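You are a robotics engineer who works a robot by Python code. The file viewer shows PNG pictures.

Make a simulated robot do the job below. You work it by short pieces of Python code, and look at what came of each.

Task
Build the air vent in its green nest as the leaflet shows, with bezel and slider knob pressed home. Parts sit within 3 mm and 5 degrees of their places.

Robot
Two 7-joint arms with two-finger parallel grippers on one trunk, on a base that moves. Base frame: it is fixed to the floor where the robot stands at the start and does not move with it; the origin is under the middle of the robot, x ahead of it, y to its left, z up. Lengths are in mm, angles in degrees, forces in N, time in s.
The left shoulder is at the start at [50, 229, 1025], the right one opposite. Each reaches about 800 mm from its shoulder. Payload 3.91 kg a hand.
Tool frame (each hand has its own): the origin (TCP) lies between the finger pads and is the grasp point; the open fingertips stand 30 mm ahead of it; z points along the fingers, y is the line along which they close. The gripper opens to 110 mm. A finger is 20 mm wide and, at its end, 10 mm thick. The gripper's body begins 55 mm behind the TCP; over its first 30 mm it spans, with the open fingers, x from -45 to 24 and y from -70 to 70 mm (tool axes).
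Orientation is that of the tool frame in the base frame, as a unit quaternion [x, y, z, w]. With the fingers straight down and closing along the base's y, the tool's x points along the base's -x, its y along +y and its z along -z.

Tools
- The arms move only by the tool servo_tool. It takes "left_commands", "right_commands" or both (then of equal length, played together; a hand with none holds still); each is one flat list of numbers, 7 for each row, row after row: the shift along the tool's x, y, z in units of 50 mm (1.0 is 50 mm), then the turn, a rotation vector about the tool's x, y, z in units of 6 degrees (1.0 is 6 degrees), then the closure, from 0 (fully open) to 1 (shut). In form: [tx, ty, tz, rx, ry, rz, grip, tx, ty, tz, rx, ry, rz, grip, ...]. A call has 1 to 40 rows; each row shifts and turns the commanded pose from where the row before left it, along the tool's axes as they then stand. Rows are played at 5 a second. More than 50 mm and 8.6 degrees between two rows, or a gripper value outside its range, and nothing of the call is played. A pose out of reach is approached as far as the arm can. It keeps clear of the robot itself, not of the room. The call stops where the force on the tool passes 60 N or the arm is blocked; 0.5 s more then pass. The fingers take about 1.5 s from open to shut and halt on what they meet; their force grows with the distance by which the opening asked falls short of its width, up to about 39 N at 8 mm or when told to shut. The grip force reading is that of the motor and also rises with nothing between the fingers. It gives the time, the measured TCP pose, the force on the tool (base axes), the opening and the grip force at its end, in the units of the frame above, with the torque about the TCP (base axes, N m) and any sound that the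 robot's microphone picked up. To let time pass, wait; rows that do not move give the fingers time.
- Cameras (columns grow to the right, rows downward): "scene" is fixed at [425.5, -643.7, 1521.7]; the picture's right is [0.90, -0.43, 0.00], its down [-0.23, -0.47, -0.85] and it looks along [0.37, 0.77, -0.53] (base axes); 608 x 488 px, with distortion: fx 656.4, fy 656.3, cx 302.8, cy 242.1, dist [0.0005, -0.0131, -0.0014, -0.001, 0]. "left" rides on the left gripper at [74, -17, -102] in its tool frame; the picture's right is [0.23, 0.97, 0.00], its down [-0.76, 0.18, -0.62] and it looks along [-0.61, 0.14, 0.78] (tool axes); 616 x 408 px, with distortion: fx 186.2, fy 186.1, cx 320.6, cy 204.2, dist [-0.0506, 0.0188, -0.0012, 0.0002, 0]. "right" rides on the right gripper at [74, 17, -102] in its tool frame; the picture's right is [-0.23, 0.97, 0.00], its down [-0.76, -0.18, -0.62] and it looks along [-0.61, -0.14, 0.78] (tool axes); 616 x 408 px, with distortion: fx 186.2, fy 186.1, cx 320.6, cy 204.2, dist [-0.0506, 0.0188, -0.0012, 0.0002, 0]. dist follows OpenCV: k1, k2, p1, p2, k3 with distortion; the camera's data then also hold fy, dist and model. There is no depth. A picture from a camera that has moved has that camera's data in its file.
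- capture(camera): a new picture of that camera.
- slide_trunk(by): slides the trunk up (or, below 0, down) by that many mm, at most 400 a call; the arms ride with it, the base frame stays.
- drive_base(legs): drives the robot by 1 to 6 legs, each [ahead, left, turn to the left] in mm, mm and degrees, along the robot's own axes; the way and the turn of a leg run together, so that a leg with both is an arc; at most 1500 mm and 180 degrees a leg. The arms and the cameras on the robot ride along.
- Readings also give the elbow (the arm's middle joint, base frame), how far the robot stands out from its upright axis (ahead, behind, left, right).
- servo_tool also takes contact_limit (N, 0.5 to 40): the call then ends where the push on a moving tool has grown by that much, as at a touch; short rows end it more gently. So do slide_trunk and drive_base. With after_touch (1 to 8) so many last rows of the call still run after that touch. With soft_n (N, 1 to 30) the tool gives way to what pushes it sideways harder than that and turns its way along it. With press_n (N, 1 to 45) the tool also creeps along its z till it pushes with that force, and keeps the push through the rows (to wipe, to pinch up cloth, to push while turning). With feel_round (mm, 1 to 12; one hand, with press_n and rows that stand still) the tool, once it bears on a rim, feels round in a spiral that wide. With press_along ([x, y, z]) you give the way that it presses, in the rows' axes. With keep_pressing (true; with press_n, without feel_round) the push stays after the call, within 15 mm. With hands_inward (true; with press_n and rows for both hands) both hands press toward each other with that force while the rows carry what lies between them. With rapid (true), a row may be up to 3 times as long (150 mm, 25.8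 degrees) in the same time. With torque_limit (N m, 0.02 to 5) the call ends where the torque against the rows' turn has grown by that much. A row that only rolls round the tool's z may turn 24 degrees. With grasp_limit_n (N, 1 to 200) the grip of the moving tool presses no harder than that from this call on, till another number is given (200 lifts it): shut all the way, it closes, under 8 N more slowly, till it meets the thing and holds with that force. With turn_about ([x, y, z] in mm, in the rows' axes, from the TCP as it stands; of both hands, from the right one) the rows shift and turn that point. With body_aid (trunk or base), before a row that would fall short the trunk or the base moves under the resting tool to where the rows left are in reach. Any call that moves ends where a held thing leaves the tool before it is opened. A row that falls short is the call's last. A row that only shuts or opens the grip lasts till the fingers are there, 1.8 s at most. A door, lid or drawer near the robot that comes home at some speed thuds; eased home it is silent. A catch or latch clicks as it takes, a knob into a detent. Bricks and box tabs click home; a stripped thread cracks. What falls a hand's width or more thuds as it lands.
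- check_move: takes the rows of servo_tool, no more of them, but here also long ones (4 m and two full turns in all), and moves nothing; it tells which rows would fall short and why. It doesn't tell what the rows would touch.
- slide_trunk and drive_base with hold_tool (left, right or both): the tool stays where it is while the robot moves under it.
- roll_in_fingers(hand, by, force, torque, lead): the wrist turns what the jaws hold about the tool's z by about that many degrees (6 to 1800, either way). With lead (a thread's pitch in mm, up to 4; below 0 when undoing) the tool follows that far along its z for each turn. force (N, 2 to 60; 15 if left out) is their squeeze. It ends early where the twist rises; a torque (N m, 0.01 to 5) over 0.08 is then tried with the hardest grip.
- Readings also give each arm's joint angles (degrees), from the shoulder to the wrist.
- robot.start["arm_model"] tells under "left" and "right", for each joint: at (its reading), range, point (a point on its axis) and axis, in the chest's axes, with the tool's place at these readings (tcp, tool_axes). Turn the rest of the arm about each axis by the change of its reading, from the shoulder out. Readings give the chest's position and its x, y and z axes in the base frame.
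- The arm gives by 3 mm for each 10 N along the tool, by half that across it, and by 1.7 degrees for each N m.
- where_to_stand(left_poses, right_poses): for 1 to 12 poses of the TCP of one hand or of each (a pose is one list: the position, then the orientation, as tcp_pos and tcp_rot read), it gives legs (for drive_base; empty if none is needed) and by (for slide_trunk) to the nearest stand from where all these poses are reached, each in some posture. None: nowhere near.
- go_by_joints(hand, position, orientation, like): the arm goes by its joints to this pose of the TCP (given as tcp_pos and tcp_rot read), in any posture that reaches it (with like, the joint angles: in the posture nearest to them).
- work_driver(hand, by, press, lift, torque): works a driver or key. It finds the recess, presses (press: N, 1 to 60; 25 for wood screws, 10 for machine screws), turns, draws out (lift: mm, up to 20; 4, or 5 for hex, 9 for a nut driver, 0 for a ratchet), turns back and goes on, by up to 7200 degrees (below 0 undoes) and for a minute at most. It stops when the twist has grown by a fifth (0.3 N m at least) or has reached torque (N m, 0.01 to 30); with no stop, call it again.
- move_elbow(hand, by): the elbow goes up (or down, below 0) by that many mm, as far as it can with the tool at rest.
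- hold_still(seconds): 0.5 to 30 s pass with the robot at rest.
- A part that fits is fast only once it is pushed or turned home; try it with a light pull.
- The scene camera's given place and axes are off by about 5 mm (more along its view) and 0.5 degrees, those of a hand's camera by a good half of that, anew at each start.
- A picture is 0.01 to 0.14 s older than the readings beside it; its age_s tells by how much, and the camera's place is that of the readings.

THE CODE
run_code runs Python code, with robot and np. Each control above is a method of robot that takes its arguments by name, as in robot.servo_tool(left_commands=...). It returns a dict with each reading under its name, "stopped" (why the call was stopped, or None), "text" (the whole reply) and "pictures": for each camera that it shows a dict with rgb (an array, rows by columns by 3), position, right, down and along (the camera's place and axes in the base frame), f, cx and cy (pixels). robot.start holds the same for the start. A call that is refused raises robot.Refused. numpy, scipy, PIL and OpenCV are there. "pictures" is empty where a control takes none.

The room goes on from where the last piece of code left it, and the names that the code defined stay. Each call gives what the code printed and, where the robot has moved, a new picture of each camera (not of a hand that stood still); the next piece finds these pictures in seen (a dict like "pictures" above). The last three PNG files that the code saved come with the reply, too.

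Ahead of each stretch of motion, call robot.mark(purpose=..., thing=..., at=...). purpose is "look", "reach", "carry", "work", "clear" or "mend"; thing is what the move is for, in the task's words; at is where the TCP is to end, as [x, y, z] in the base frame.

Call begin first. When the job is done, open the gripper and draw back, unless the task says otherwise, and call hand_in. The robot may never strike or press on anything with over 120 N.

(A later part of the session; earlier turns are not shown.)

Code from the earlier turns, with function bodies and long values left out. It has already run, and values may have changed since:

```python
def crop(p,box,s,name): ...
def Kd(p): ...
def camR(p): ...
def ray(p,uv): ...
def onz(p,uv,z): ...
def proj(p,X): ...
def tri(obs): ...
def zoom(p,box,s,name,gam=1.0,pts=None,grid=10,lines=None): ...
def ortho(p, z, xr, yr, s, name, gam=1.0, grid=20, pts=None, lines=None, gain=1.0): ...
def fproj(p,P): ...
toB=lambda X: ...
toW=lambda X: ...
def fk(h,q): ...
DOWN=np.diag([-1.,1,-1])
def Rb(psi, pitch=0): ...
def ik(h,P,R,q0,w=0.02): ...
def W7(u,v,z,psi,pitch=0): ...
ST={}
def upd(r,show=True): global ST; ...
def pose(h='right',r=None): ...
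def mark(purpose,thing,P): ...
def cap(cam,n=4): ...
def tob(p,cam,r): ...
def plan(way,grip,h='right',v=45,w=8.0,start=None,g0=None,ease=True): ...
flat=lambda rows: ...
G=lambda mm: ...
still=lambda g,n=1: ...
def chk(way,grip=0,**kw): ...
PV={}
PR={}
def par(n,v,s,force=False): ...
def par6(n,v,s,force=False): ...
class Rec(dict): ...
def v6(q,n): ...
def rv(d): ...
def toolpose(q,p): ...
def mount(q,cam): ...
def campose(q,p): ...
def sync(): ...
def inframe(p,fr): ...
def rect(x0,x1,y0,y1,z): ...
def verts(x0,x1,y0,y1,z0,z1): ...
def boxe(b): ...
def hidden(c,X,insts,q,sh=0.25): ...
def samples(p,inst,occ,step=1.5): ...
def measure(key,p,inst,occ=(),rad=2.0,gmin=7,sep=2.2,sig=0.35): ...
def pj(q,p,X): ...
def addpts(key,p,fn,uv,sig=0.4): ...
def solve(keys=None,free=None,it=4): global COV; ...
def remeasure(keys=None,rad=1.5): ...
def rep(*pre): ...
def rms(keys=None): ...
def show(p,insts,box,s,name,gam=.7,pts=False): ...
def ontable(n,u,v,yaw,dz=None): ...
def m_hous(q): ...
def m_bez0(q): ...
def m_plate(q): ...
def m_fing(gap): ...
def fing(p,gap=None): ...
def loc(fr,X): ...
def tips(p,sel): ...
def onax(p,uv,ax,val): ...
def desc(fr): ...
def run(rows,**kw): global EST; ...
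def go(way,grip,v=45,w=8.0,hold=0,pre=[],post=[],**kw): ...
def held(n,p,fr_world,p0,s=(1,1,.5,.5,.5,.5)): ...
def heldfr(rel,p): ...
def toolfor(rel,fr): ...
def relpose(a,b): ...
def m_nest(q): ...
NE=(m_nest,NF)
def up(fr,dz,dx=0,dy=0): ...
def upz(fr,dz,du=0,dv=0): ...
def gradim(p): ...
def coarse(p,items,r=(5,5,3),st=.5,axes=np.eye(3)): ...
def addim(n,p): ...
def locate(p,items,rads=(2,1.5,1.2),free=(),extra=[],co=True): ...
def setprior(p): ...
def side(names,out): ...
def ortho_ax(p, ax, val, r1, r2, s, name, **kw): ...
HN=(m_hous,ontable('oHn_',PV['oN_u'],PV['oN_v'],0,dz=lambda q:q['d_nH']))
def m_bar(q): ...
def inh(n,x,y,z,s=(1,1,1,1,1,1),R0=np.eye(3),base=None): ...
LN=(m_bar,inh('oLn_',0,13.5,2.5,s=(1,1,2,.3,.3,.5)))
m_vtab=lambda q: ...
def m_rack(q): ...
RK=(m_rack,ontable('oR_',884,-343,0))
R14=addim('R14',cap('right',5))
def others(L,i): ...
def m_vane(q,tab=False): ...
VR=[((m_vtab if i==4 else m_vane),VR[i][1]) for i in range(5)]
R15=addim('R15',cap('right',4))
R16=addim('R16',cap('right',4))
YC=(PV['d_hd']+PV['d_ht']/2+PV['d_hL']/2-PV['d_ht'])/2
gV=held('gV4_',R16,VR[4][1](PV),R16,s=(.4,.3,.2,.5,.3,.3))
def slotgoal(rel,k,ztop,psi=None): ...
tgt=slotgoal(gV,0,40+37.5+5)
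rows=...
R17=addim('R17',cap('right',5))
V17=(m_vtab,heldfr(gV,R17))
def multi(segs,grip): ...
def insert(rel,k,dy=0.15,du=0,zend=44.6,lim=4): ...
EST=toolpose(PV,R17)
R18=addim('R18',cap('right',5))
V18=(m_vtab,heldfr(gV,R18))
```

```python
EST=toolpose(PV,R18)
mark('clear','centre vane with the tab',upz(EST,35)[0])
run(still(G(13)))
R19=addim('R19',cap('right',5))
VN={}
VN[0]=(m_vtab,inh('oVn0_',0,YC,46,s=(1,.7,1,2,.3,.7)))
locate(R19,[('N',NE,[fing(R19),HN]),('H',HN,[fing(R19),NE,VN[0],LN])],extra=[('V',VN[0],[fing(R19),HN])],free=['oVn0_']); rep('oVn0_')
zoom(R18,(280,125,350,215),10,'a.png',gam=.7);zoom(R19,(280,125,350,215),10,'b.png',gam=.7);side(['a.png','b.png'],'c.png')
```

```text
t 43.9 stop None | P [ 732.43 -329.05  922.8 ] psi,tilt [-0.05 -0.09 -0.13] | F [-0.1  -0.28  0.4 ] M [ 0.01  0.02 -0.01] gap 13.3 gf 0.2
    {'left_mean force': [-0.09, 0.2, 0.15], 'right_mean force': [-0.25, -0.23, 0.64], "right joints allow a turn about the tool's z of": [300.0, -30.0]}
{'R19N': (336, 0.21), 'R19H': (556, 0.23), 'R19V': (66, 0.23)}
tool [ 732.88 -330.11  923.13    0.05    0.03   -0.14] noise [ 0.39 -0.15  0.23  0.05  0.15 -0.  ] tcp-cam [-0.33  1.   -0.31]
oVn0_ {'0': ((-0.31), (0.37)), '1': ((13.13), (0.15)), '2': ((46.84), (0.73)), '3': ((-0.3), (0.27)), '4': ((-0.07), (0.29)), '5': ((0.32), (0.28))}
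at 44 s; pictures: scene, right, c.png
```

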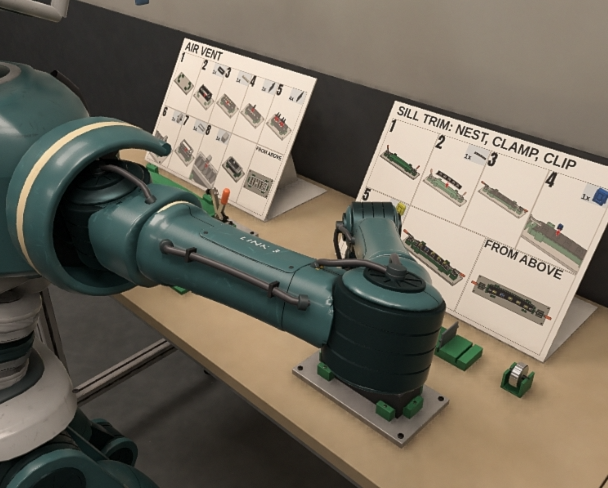

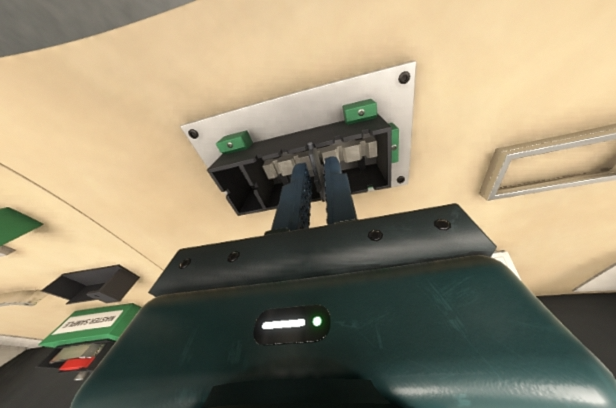

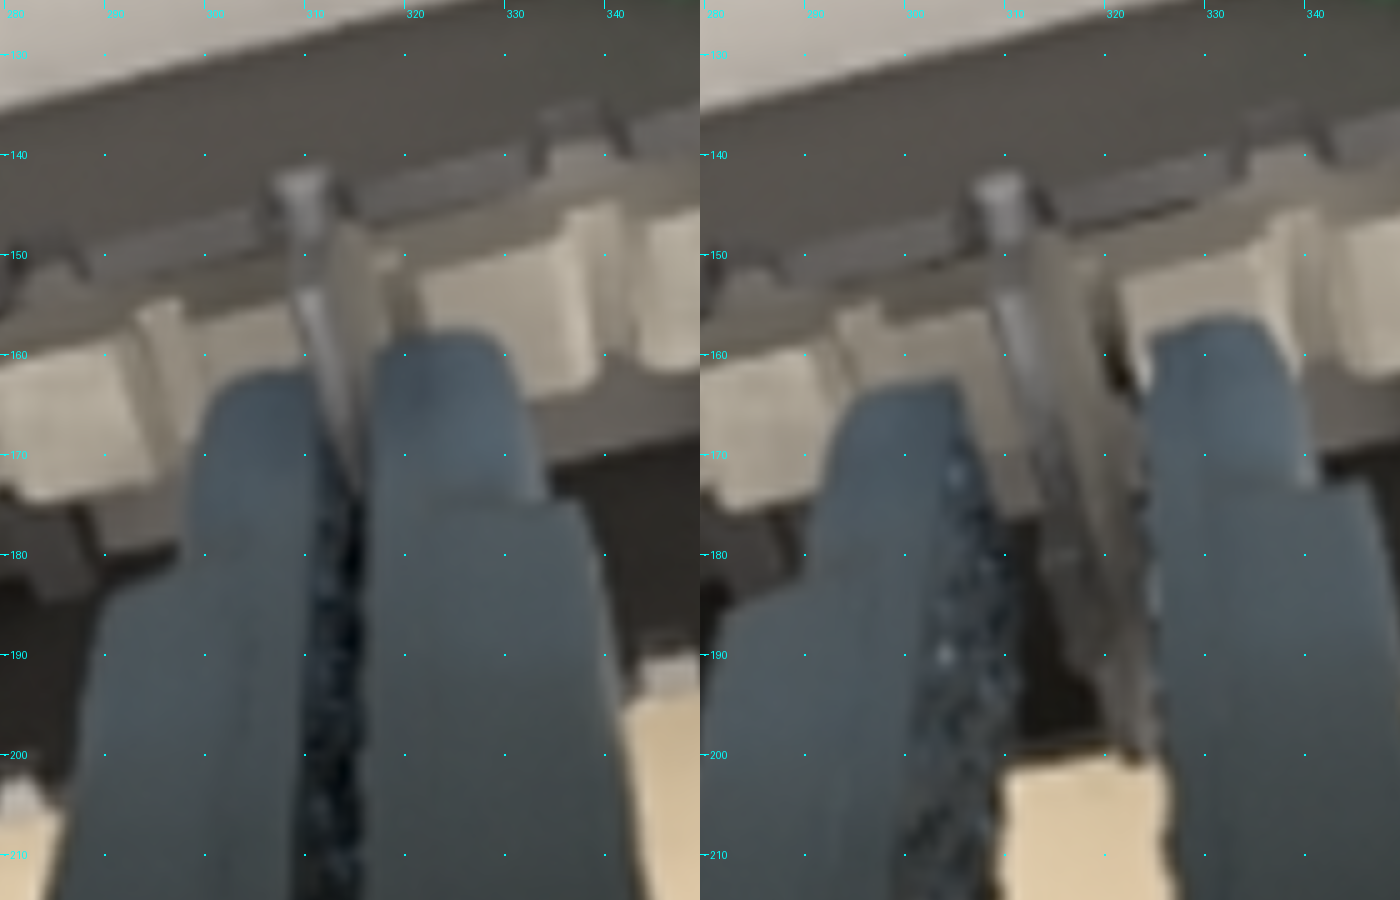

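```python
NI=[20]
def snap(n=4):
    p=addim(f'R{NI[0]}',cap('right',n)); NI[0]+=1; return p
left=[0,1,2,3]
def reach_vane(i,depth,gopen,lift):
    global EST,pA
    g=(np.array([883.45,VR[i][1](PV)[0][1],VR[i][1](PV)[0][2]-depth+30]),Rb(0.1))
    mark('reach','vane',g[0]); a=upz(EST,lift)
    rows=plan([a],gopen,start=EST,v=14)+plan([(a[0]*.8+g[0]*.2+[0,0,16],g[1]),upz(g,36,-20),upz(g,18)],G(15),start=a,v=35)+plan([g],G(15),start=upz(g,18),v=9,ease=False)
    run(rows); pA=snap()
    locate(pA,[('RK',RK,[VR[j] for j in left]+[fing(pA)]),('N',NE,[HN])]); EST=toolpose(PV,pA); print('off',EST[0]-g[0])
    assert np.abs(EST[0]-g[0]).max()<3
    return g
def grip_vane(i,g):
    global EST,pB,gV
    if np.abs((EST[0]-g[0])*[.4,1,1]).max()>0.5: go([g],G(10),post=still(1.0))
    else: run(still(1.0))
    pB=snap(); locate(pB,[('RK',RK,[VR[j] for j in left]+[fing(pB)]),('N',NE,[HN])]); EST=toolpose(PV,pB); print('off',EST[0]-g[0])
    assert 1<ST['right_finger_gap']<4
    P,R=VR[i][1](PV); gV=held(f'gV{i}_',pB,(np.array([883.5,EST[0][1],P[2]]),EST[1]@DOWN),pB,s=(.25,.25,.2,.5,.3,.3)); left.remove(i)
def carry_vane(i,k):
    global EST,pC,Vh
    tgt=slotgoal(gV,k,40+37.5+5); mark('carry','vane',tgt[0]); a=upz(EST,22)
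    run(plan([a],1.0,start=EST,v=12)+plan([upz(EST,52,-15),upz(tgt,16,60),upz(tgt,12,10),tgt],1.0,start=a,v=30))
    pC=snap(5); Vh=(m_vane,heldfr(gV,pC)); vs=list(VN.values())
    locate(pC,[('N',NE,[fing(pC),HN,Vh]+vs),('H',HN,[fing(pC),NE,Vh,LN]+vs)],extra=[('V',Vh,[fing(pC)])],free=[f'gV{i}_'])
    EST=toolpose(PV,pC); rep(f'gV{i}_'); print('vane rel',relpose(HN[1](PV),Vh[1](PV))-[0,YC+20*k,0,0,0,0])
    show(pC,[HN,Vh,LN,NE]+vs+[fing(pC)],(180,60,460,230),5,'a.png')
EST=toolpose(PV,R19)
g=reach_vane(3,5.2,G(13),28); grip_vane(3,g); carry_vane(3,-2)
```

```text
t 46.5 stop None | P [ 884.58 -375.12  917.  ] psi,tilt [-0.05  0.02 -0.11] | F [ 0.61 -0.65  0.1 ] M [0.03 0.01 0.02] gap 13.3 gf 0.1
    {"right joints allow a turn about the tool's z of": [330.0, -10.0]}
{'R20RK': (329, 0.12), 'R20N': (206, 0.23)}
tool [ 883.29 -375.52  916.65    0.06    0.06   -0.31] noise [ 0.09  0.5   0.33 -0.02  0.05  0.06] tcp-cam [1.3  0.95 0.62]
off [-0.16  0.27  0.78]
t 47.4 stop None | P [ 882.36 -376.22  916.1 ] psi,tilt [-0.05 -0.19  0.43] | F [ 0.42 -0.58  0.  ] M [-0.01  0.    0.  ] gap 1.7 gf 32.1
    {"right joints allow a turn about the tool's z of": [330.0, -10.0]}
{'R21RK': (335, 0.14), 'R21N': (214, 0.29)}
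tool [ 883.14 -376.09  915.77    0.14   -0.22    0.27] noise [-0.29 -0.13  1.06  0.02 -0.03  0.01] tcp-cam [-1.01 -0.23  1.43]
off [-0.31 -0.29 -0.1 ]
t 49.8 stop None | P [ 733.04 -369.97  965.6 ] psi,tilt [-0.05  0.02 -0.11] | F [0.55 0.33 0.4 ] M [-0.    0.02  0.  ] gap 2.0 gf 16.6
    {"right joints allow a turn about the tool's z of": [310.0, -20.0]}
{'R22N': (362, 0.2), 'R22H': (522, 0.15), 'R22V': (45, 0.36)}
tool [ 733.18 -369.66  966.25   -0.04    0.09   -0.04] noise [ 0.22  0.29 -0.25  0.04  0.07  0.03] tcp-cam [-0.04  0.09 -1.  ]
gV3_ {'0': ((0.25), (0.16)), '1': ((0.16), (0.1)), '2': ((0.09), (0.19)), '3': ((0.31), (0.23)), '4': ((-0.08), (0.29)), '5': ((-0.02), (0.26))}
vane rel [-0.32  0.51 82.76 -0.35  0.01 -0.11]
at 50 s; pictures: scene, right, a.png
```

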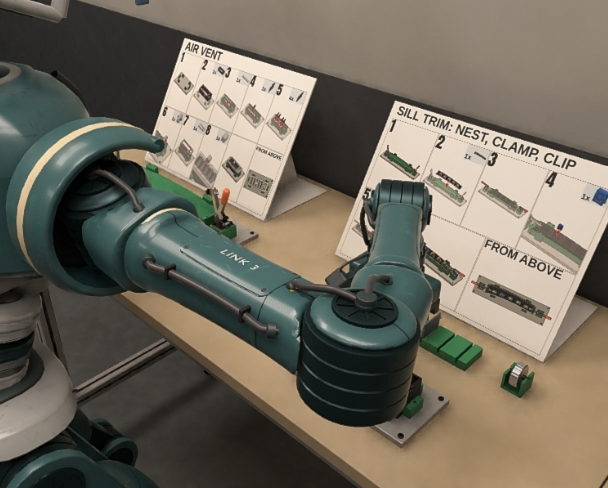

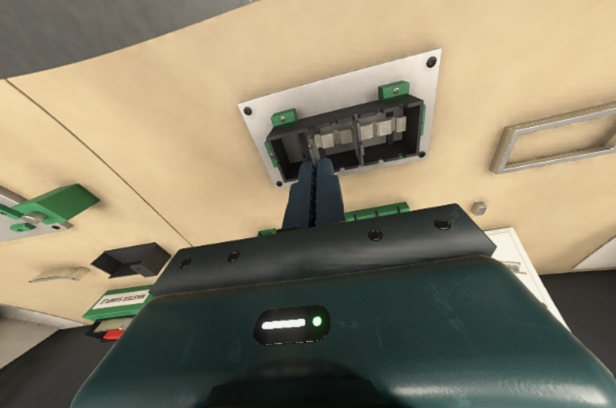

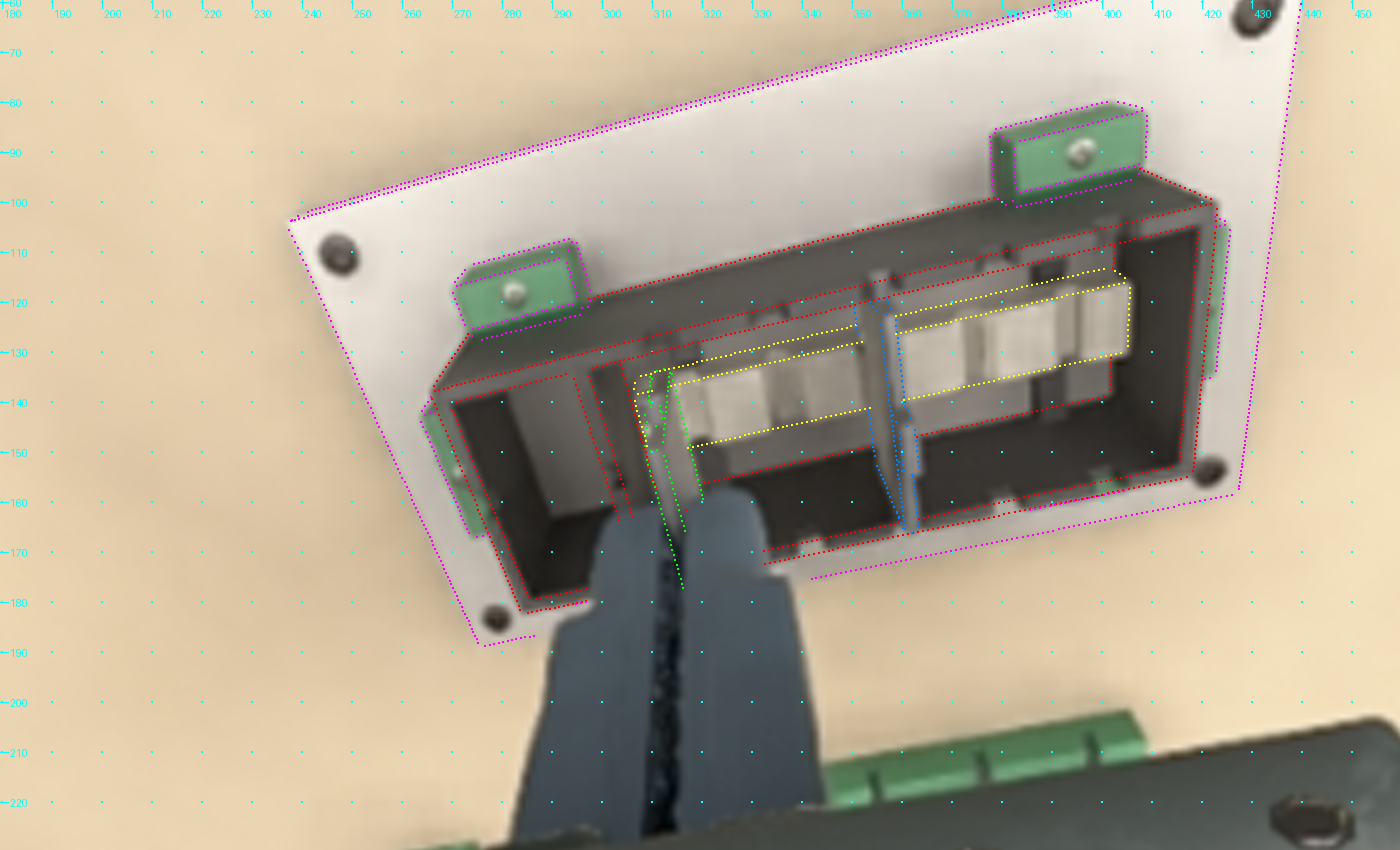

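```python
def seat_vane(k,zend=45.4):
    global EST,pD
    mark('carry','vane',slotgoal(gV,k,46.2)[0]); r=insert(gV,k,zend=zend)
    pD=snap(5); Vd=(m_vane,heldfr(gV,pD)); vs=list(VN.values())
    locate(pD,[('N',NE,[fing(pD),HN,Vd]+vs),('H',HN,[fing(pD),NE,Vd,LN]+vs)]); EST=toolpose(PV,pD)
    e=relpose(HN[1](PV),Vd[1](PV))-[0,YC+20*k,0,0,0,0]; print('vane rel',e)
    zoom(pC,(270,115,360,215),7,'a.png',gam=.7);zoom(pD,(270,115,360,215),7,'b.png',gam=.7);side(['a.png','b.png'],'c.png')
    return e
e=seat_vane(-2)
```

```text
t 53.9 stop stopped in row 17 (right hand): the force on the tool changed by as much as was asked; the commanded pose now lies on the row's line, as far along as the tool got | P [ 734.12 -368.77  931.2 ] psi,tilt [-0.05  0.02 -0.11] | F [ 0.72 -0.37  0.2 ] M [-0.01  0.03 -0.01] gap 2.0 gf 17.0
    {"right joints allow a turn about the tool's z of": [310.0, -20.0], 'stopped in row 17 (right hand)': "the force on the tool changed by as much as was asked; the commanded pose now lies on the row's line, as far along as the tool got"}
{'R23N': (344, 0.15), 'R23H': (474, 0.19)}
tool [ 734.13 -369.72  930.49   -0.07    0.11   -0.1 ] noise [-0.74 -0.05  0.91  0.01  0.1  -0.03] tcp-cam [-0.95  0.87  1.48]
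vane rel [ 0.62  0.42 47.   -0.41  0.04 -0.13]
at 54 s; pictures: scene, right, c.png
```

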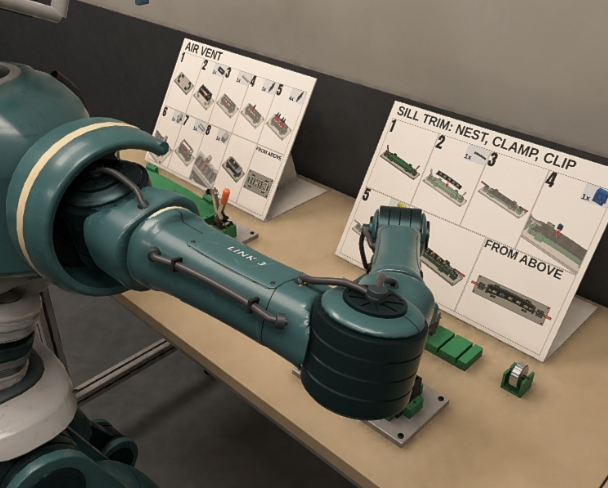

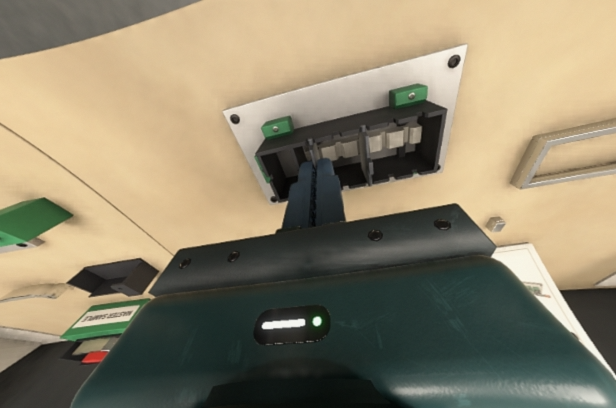

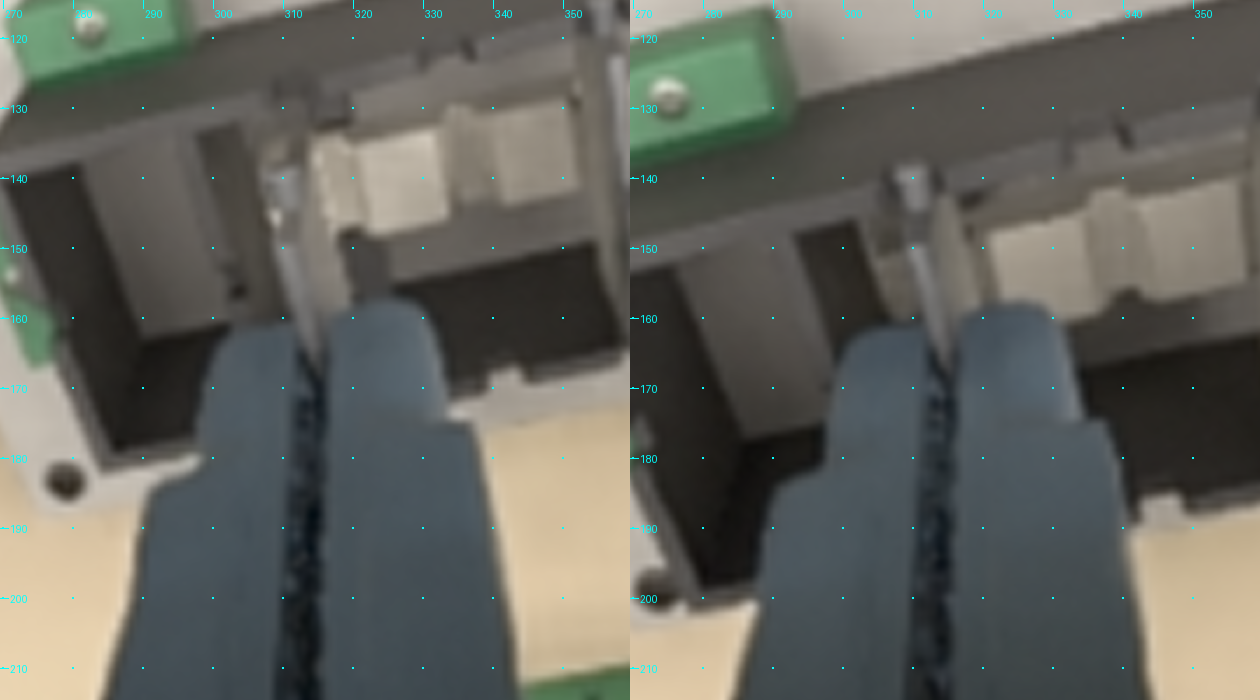

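```python
def release_vane(k,gap=12.5):
    global EST,pE
    mark('clear','vane',upz(EST,25)[0]); run(still(G(gap))); pE=snap(5)
    VN[k]=(m_vane,inh(f'oVn{k}_',0,YC+20*k,46.3,s=(1,.7,1,2,.3,.7))); vs=list(VN.values())
    locate(pE,[('N',NE,[fing(pE),HN]+vs),('H',HN,[fing(pE),NE,LN]+vs)],extra=[(f'V{j}',VN[j],[fing(pE),HN]+others(vs,VN[j])) for j in VN],free=['oVn'])
    for j in VN: print(j,v6(PV,f'oVn{j}_')-[0,YC+20*j,0,0,0,0])
    EST=toolpose(PV,pE)
release_vane(-2)
g=reach_vane(2,6,G(12.5),22); grip_vane(2,g); carry_vane(2,-1)
```

```text
t 54.5 stop None | P [ 734.12 -368.77  931.2 ] psi,tilt [-0.05  0.02 -0.11] | F [-0.11 -0.6  -0.1 ] M [ 0.02  0.   -0.03] gap 11.9 gf 0.0
    {'left_mean force': [-0.18, 0.24, 0.2], 'right_mean force': [-0.56, 0.09, 0.17], "right joints allow a turn about the tool's z of": [310.0, -20.0]}
{'R24N': (340, 0.17), 'R24H': (459, 0.18), 'R24V0': (69, 0.24), 'R24V-2': (85, 0.29)}
tool [ 734.15 -369.79  930.42   -0.08    0.14   -0.06] noise [-0.73 -0.05  0.89  0.04  0.12 -0.03] tcp-cam [-0.99  1.01  1.5 ]
0 [-0.11  0.4  46.88  0.11 -0.24 -0.69]
-2 [ 0.63  0.18 46.74 -0.53 -0.04 -0.17]
t 57.1 stop None | P [ 885.52 -341.58  915.8 ] psi,tilt [ 0.31 -0.09 -0.13] | F [-0.78 -0.67 -0.4 ] M [-0.02  0.02  0.01] gap 15.1 gf 0.1
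    {"right joints allow a turn about the tool's z of": [320.0, -20.0]}
{'R25RK': (347, 0.11), 'R25N': (251, 0.1)}
tool [ 883.94 -343.12  915.92    0.59    0.07   -0.2 ] noise [ 0.75  0.    0.05 -0.1   0.19  0.  ] tcp-cam [ 2.    1.38 -0.28]
off [0.49 0.71 0.85]
t 57.9 stop None | P [ 882.82 -343.99  915.2 ] psi,tilt [-0.39 -0.38  0.17] | F [0.   1.17 0.4 ] M [0.06 0.02 0.02] gap 2.2 gf 21.1
    {"right joints allow a turn about the tool's z of": [320.0, -20.0]}
{'R26RK': (356, 0.12), 'R26N': (263, 0.11)}
tool [ 883.32 -344.03  914.87   -0.21   -0.18    0.14] noise [-0.73 -1.09  0.78 -0.05  0.1  -0.01] tcp-cam [-1.42 -1.17  0.98]
off [-0.13 -0.2  -0.2 ]
t 60.3 stop None | P [ 733.41 -350.72  966.1 ] psi,tilt [ 0.08 -0.25  0.07] | F [ 0.06 -0.13 -0.1 ] M [0.   0.01 0.02] gap 2.1 gf 20.5
    {"right joints allow a turn about the tool's z of": [310.0, -30.0]}
{'R27N': (345, 0.2), 'R27H': (507, 0.14), 'R27V': (41, 0.31)}
tool [ 733.26 -351.14  964.61    0.21   -0.06    0.1 ] noise [ 1.02  0.27 -1.44  0.1   0.03 -0.01] tcp-cam [ 1.12  0.86 -0.02]
gV2_ {'0': ((-0.03), (0.15)), '1': ((0.07), (0.1)), '2': ((0.01), (0.19)), '3': ((0.31), (0.23)), '4': ((0.03), (0.29)), '5': ((-0.01), (0.25))}
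vane rel [-0.04 -0.94 82.11 -0.2  -0.04  0.13]
at 60 s; pictures: scene, right, a.png
```

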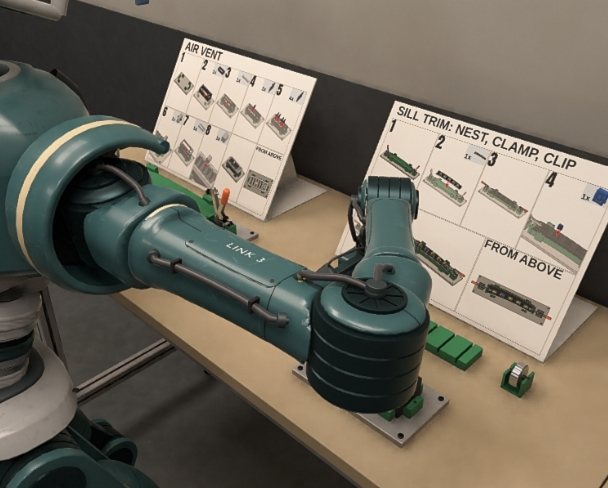

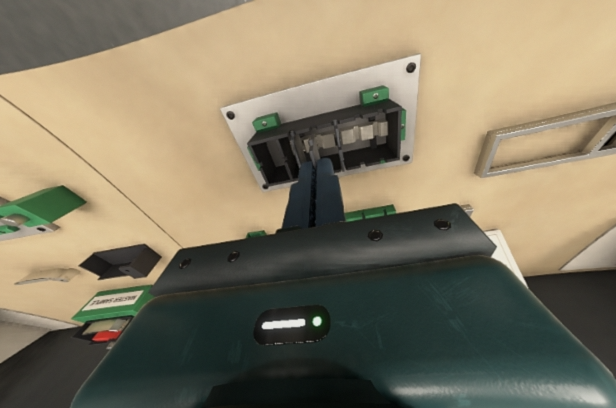

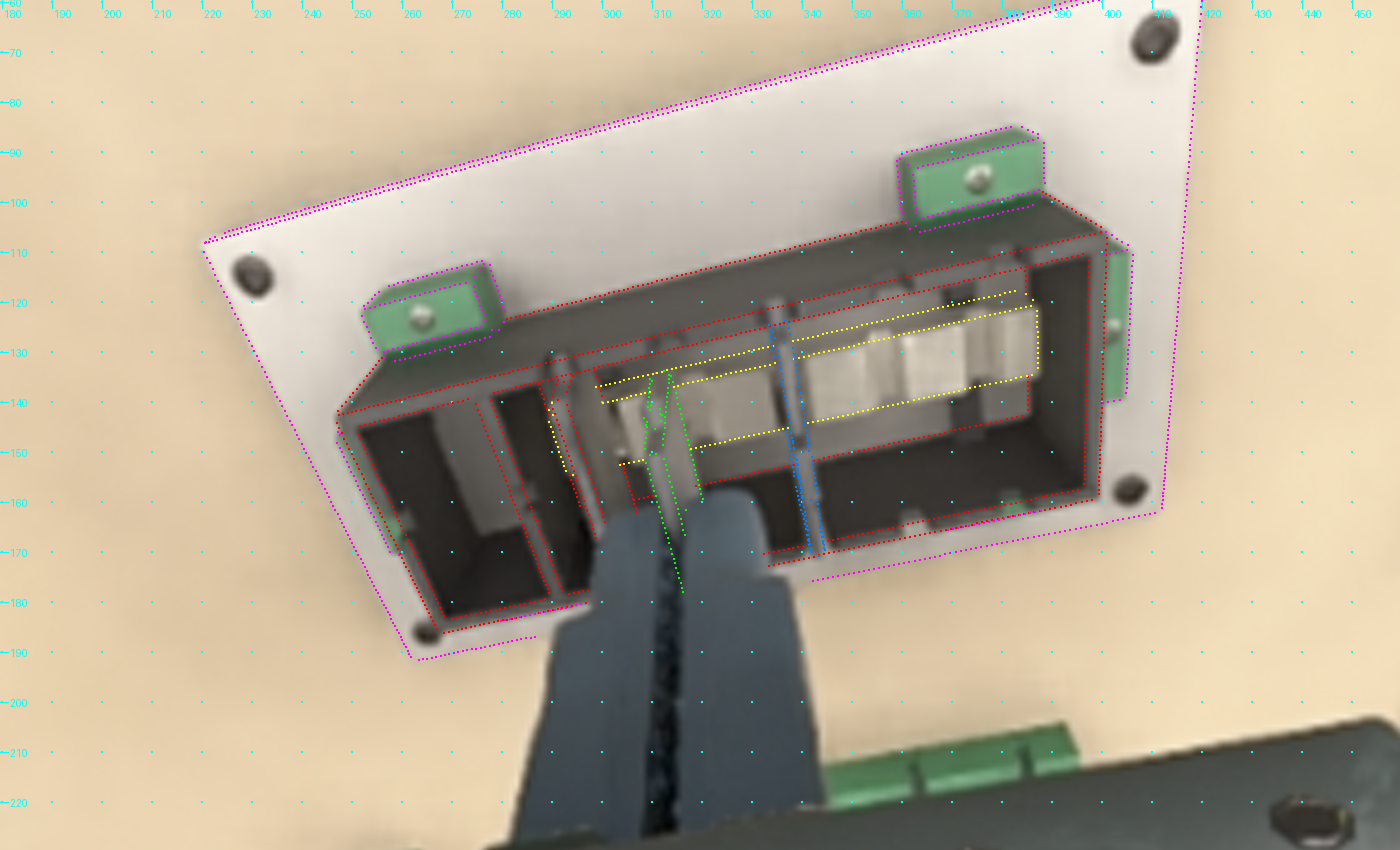

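```python
e=seat_vane(-1,45.6)
```

```text
t 64.2 stop stopped in row 16 (right hand): the force on the tool changed by as much as was asked; the commanded pose now lies on the row's line, as far along as the tool got | P [ 733.84 -350.13  929.1 ] psi,tilt [ 0.08 -0.04  0.23] | F [1.31 0.37 0.  ] M [0.   0.01 0.01] gap 2.1 gf 20.9
    {"right joints allow a turn about the tool's z of": [310.0, -30.0], 'stopped in row 16 (right hand)': "the force on the tool changed by as much as was asked; the commanded pose now lies on the row's line, as far along as the tool got"}
{'R28N': (334, 0.25), 'R28H': (491, 0.18)}
tool [ 733.5  -349.98  929.7     0.19   -0.      0.1 ] noise [-0.22 -1.15  0.03  0.13  0.05 -0.1 ] tcp-cam [-0.   -1.2  -0.67]
vane rel [ 0.17  0.21 47.2  -0.21  0.02  0.12]
at 64 s; pictures: scene, right, c.png
```

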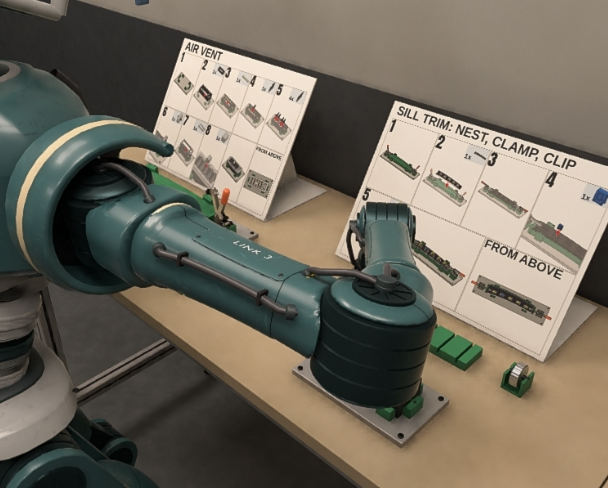

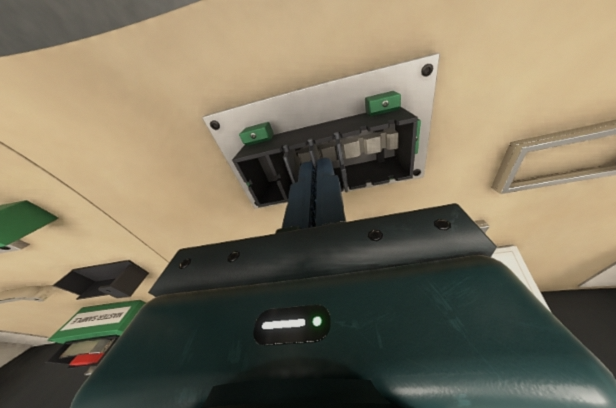

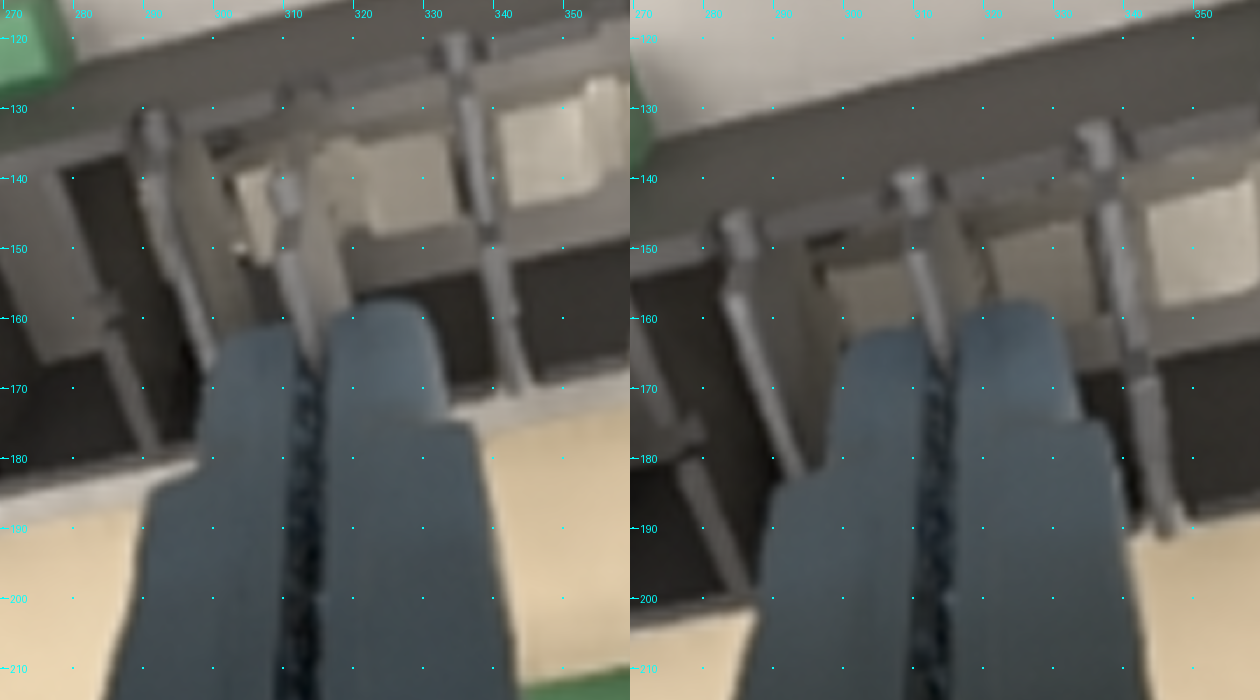

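```python
release_vane(-1)
g=reach_vane(1,6,G(12.5),22); grip_vane(1,g); carry_vane(1,1)
```

```text
t 64.8 stop None | P [ 733.84 -350.13  929.1 ] psi,tilt [ 0.08 -0.04  0.23] | F [-0.42  0.58  0.1 ] M [-0.02  0.01  0.03] gap 12.8 gf 0.1
    {'left_mean force': [-0.04, -0.32, 0.19], 'right_mean force': [0.08, -0.19, 0.35], "right joints allow a turn about the tool's z of": [310.0, -30.0]}
{'R29N': (331, 0.23), 'R29H': (476, 0.19), 'R29V0': (27, 0.4), 'R29V-2': (35, 0.31), 'R29V-1': (70, 0.26)}
tool [ 733.49 -349.96  929.67    0.19    0.01    0.09] noise [-0.2  -1.1   0.01  0.12  0.06 -0.11] tcp-cam [ 0.01 -1.2  -0.66]
0 [ 0.16  0.63 45.56 -0.57 -0.04  0.85]
-2 [ 0.68 -0.08 46.23  0.76  0.02  0.05]
-1 [ 0.29 -0.02 46.76 -0.14  0.    0.59]
t 67.5 stop None | P [ 882.55 -312.57  914.8 ] psi,tilt [ 0.08 -0.04  0.23] | F [-0.24  0.51  0.  ] M [-0.02  0.05  0.01] gap 16.0 gf 0.0
    {"right joints allow a turn about the tool's z of": [310.0, -20.0]}
{'R30RK': (340, 0.11), 'R30N': (367, 0.25)}
tool [ 882.83 -312.03  914.62    0.28    0.01    0.01] noise [-0.31  1.15 -0.06 -0.05  0.13  0.01] tcp-cam [-0.81  0.54 -0.03]
off [-0.62 -0.09 -0.46]
t 68.2 stop None | P [ 882.81 -312.45  914.9 ] psi,tilt [-0.28 -0.13  0.09] | F [-0.67  0.78  0.2 ] M [0.04 0.01 0.02] gap 2.8 gf 9.3
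    {'left_mean force': [-0.05, 0.3, -0.02], 'right_mean force': [-0.28, -0.34, 0.23], "right joints allow a turn about the tool's z of": [310.0, -20.0]}
{'R31RK': (344, 0.1), 'R31N': (367, 0.23)}
tool [ 883.02 -311.76  914.66   -0.09    0.02    0.01] noise [ 0.44 -0.08 -0.02 -0.02  0.14  0.02] tcp-cam [-0.02 -0.77  0.05]
off [-0.43  0.17 -0.42]
t 70.8 stop None | P [ 733.01 -309.23  964.1 ] psi,tilt [ 0.19 -0.15  0.21] | F [ 0.17 -0.7   0.7 ] M [-0.04 -0.    0.01] gap 2.3 gf 16.7
    {"right joints allow a turn about the tool's z of": [300.0, -40.0]}
{'R32N': (295, 0.15), 'R32H': (427, 0.16), 'R32V': (45, 0.37)}
tool [ 732.65 -310.62  964.55   -0.01   -0.      0.07] noise [-0.69 -0.26  0.27  0.11  0.04 -0.4 ] tcp-cam [-0.51  0.82 -0.27]
gV1_ {'0': ((0.04), (0.15)), '1': ((-0.01), (0.1)), '2': ((0.03), (0.19)), '3': ((0.5), (0.24)), '4': ((-0.1), (0.28)), '5': ((0.1), (0.26))}
vane rel [-0.29 -0.46 82.25 -0.43 -0.11 -0.2 ]
at 71 s; pictures: scene, right, a.png
```

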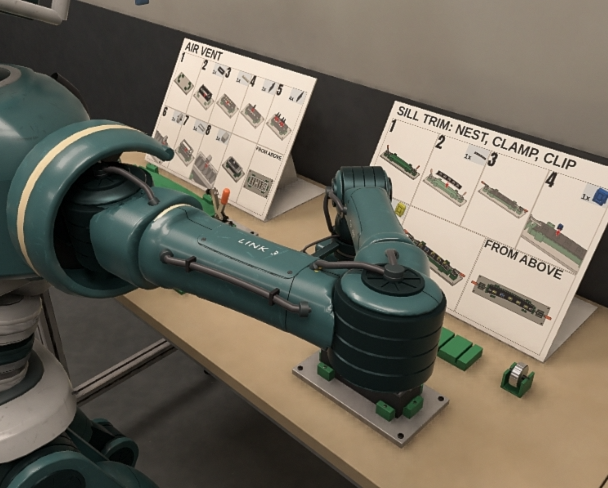

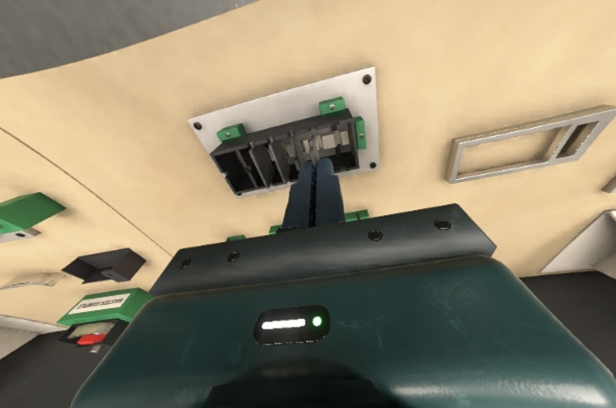

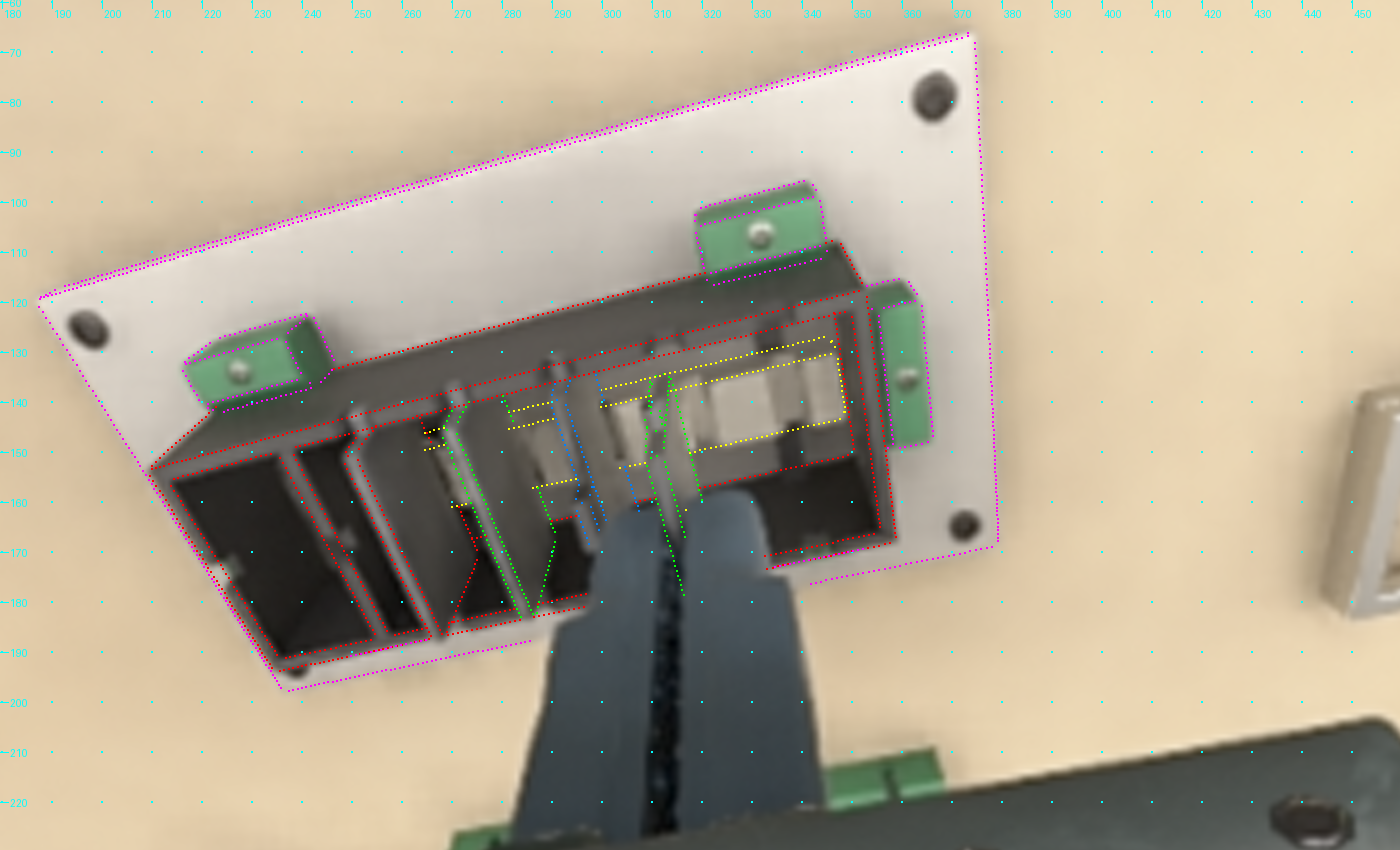

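```python
e=seat_vane(1,45.6)
assert e[2]<47.7 and abs(e[1])<1
release_vane(1)
g=reach_vane(0,5.2,G(12.5),22); grip_vane(0,g); carry_vane(0,2)
```

```text
t 74.1 stop None | P [ 734.35 -309.93  929.7 ] psi,tilt [ 0.19 -0.13  0.09] | F [ 0.04 -0.76  3.1 ] M [-0.02  0.05  0.05] gap 2.3 gf 16.9
    {"right joints allow a turn about the tool's z of": [300.0, -40.0]}
{'R33N': (286, 0.16), 'R33H': (441, 0.19)}
tool [ 733.24 -310.04  929.72    0.32    0.09    0.09] noise [ 0.3  -0.39  0.06  0.13  0.05 -0.1 ] tcp-cam [ 1.3  -0.18 -0.06]
vane rel [ 0.25  0.14 47.42 -0.4  -0.02  0.13]
t 74.9 stop None | P [ 733.05 -308.82  928.3 ] psi,tilt [ 0.19 -0.13  0.09] | F [-0.6   0.11 -0.1 ] M [-0.01  0.    0.01] gap 12.1 gf 0.0
    {'left_mean force': [-0.23, 0.2, -0.08], 'right_mean force': [-0.38, -0.25, 1.2], "right joints allow a turn about the tool's z of": [300.0, -40.0]}
{'R34N': (298, 0.2), 'R34H': (445, 0.17), 'R34V0': (40, 0.38), 'R34V-2': (71, 0.25), 'R34V-1': (72, 0.28), 'R34V1': (83, 0.32)}
tool [ 733.15 -310.    927.76    0.31    0.08    0.06] noise [-0.21 -0.22 -1.12  0.05  0.1  -0.05] tcp-cam [-0.5   0.97 -0.72]
0 [-0.03 -0.36 46.06  1.93  0.02  0.01]
-2 [ 0.91 -0.17 46.86  2.31 -0.01 -0.29]
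-1 [ 0.25 -0.44 46.54  2.17 -0.02 -0.02]
1 [ 0.33  0.13 46.75 -0.36 -0.05 -0.06]
t 77.5 stop None | P [ 883.99 -279.43  917.8 ] psi,tilt [ 0.19 -0.13  0.09] | F [-0.14 -0.38 -0.3 ] M [-0.01  0.01  0.  ] gap 14.8 gf 0.1
    {"right joints allow a turn about the tool's z of": [310.0, -30.0]}
{'R35RK': (344, 0.14), 'R35N': (441, 0.38)}
tool [ 883.82 -280.53  917.04    0.38    0.18    0.02] noise [-0.5  -0.96  0.18  0.02  0.16  0.05] tcp-cam [-0.6   0.24  0.72]
off [ 0.37 -0.66  1.16]
t 78.3 stop None | P [ 883.12 -279.75  915.4 ] psi,tilt [-0.16 -0.21 -0.15] | F [0.  0.  0.4] M [ 0.01 -0.01  0.  ] gap 2.1 gf 20.4
    {"right joints allow a turn about the tool's z of": [310.0, -30.0]}
{'R36RK': (356, 0.15), 'R36N': (442, 0.42)}
tool [ 882.54 -279.25  915.44   -0.02   -0.15   -0.21] noise [0.72 0.06 0.38 0.06 0.18 0.07] tcp-cam [ 0.99 -0.24  0.08]
off [-0.91  0.62 -0.43]
t 80.8 stop None | P [ 732.68 -289.28  965.  ] psi,tilt [-0.16 -0.25  0.07] | F [ 0.47 -0.17 -0.4 ] M [-0.03  0.01 -0.02] gap 1.9 gf 20.8
    {"right joints allow a turn about the tool's z of": [300.0, -40.0]}
{'R37N': (297, 0.16), 'R37H': (379, 0.14), 'R37V': (46, 0.35)}
tool [ 733.42 -289.08  964.65   -0.15   -0.22    0.03] noise [-0.01 -0.96  0.07  0.    0.01 -0.07] tcp-cam [-0.81 -1.25  0.4 ]
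gV0_ {'0': ((0.27), (0.14)), '1': ((-0.01), (0.1)), '2': ((0.07), (0.19)), '3': ((0.3), (0.23)), '4': ((0.04), (0.27)), '5': ((-0.04), (0.25))}
vane rel [ 0.78  1.16 81.51 -0.26 -0.18 -0.19]
at 81 s; pictures: scene, right, c.png, a.png
```

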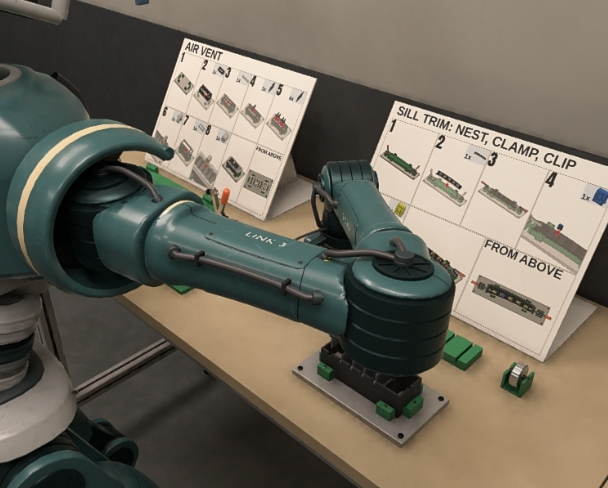

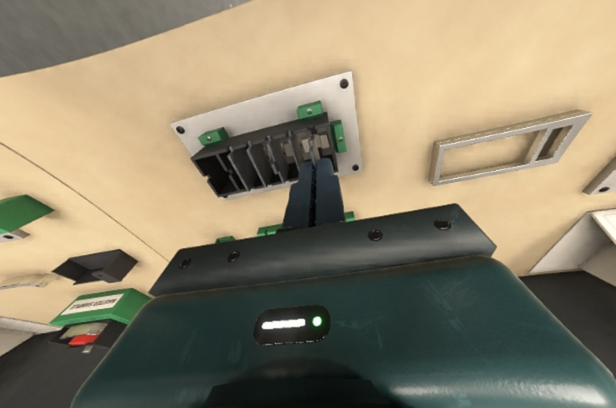

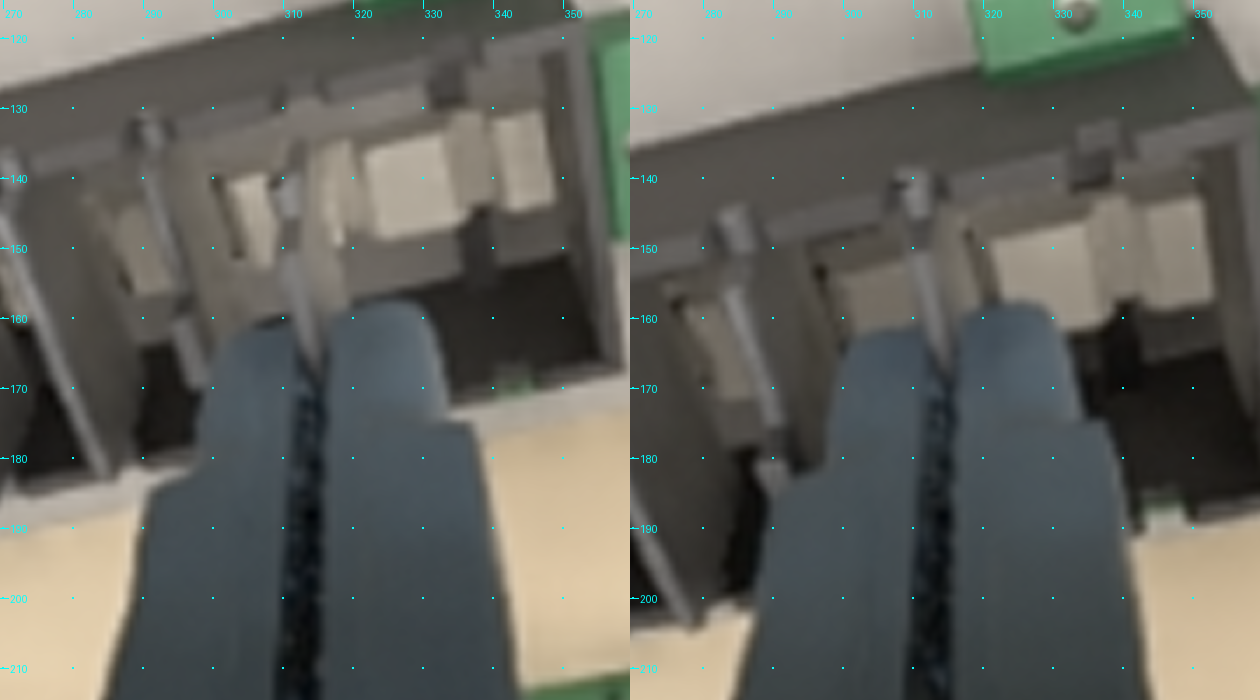

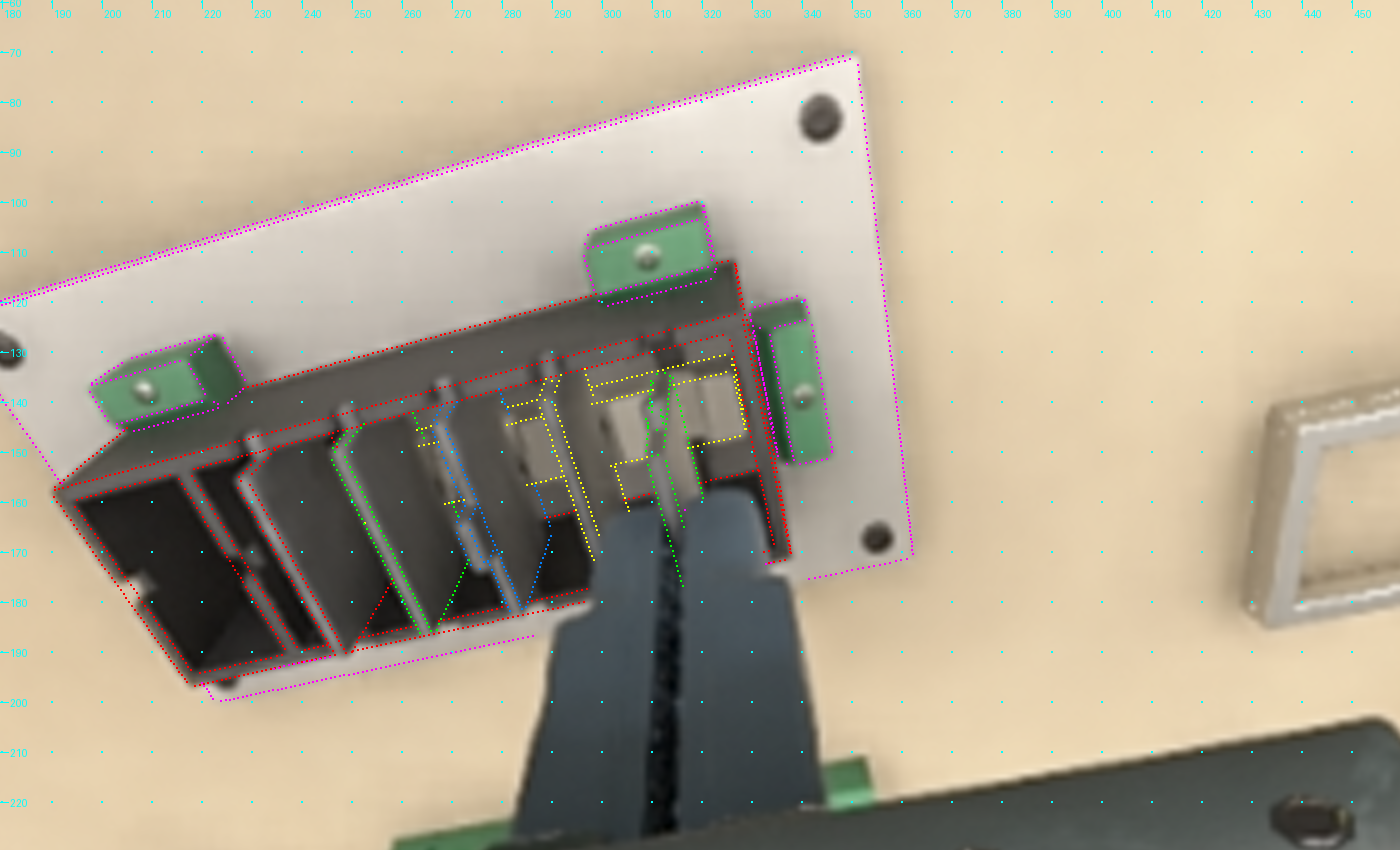

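```python
e=seat_vane(2,46.2)
zoom(R14,(205,135,275,195),14,'a.png',gam=.8);zoom(R15,(190,145,265,215),13,'b.png',gam=.8)
```

```text
t 84.0 stop None | P [ 733.19 -289.9   929.1 ] psi,tilt [-0.16 -0.25  0.07] | F [-1.    0.47  2.6 ] M [-0.01 -0.06  0.03] gap 1.9 gf 20.7
    {"right joints allow a turn about the tool's z of": [300.0, -40.0]}
{'R38N': (304, 0.18), 'R38H': (357, 0.19)}
tool [ 732.38 -290.31  929.87   -0.12   -0.02   -0.08] noise [ 0.89  0.6  -0.49 -0.04  0.14 -0.04] tcp-cam [ 1.44  0.88 -1.42]
vane rel [-0.35 -0.12 46.72 -0.38  0.02 -0.17]
at 84 s; pictures: scene, right, c.png, a.png, b.png
```

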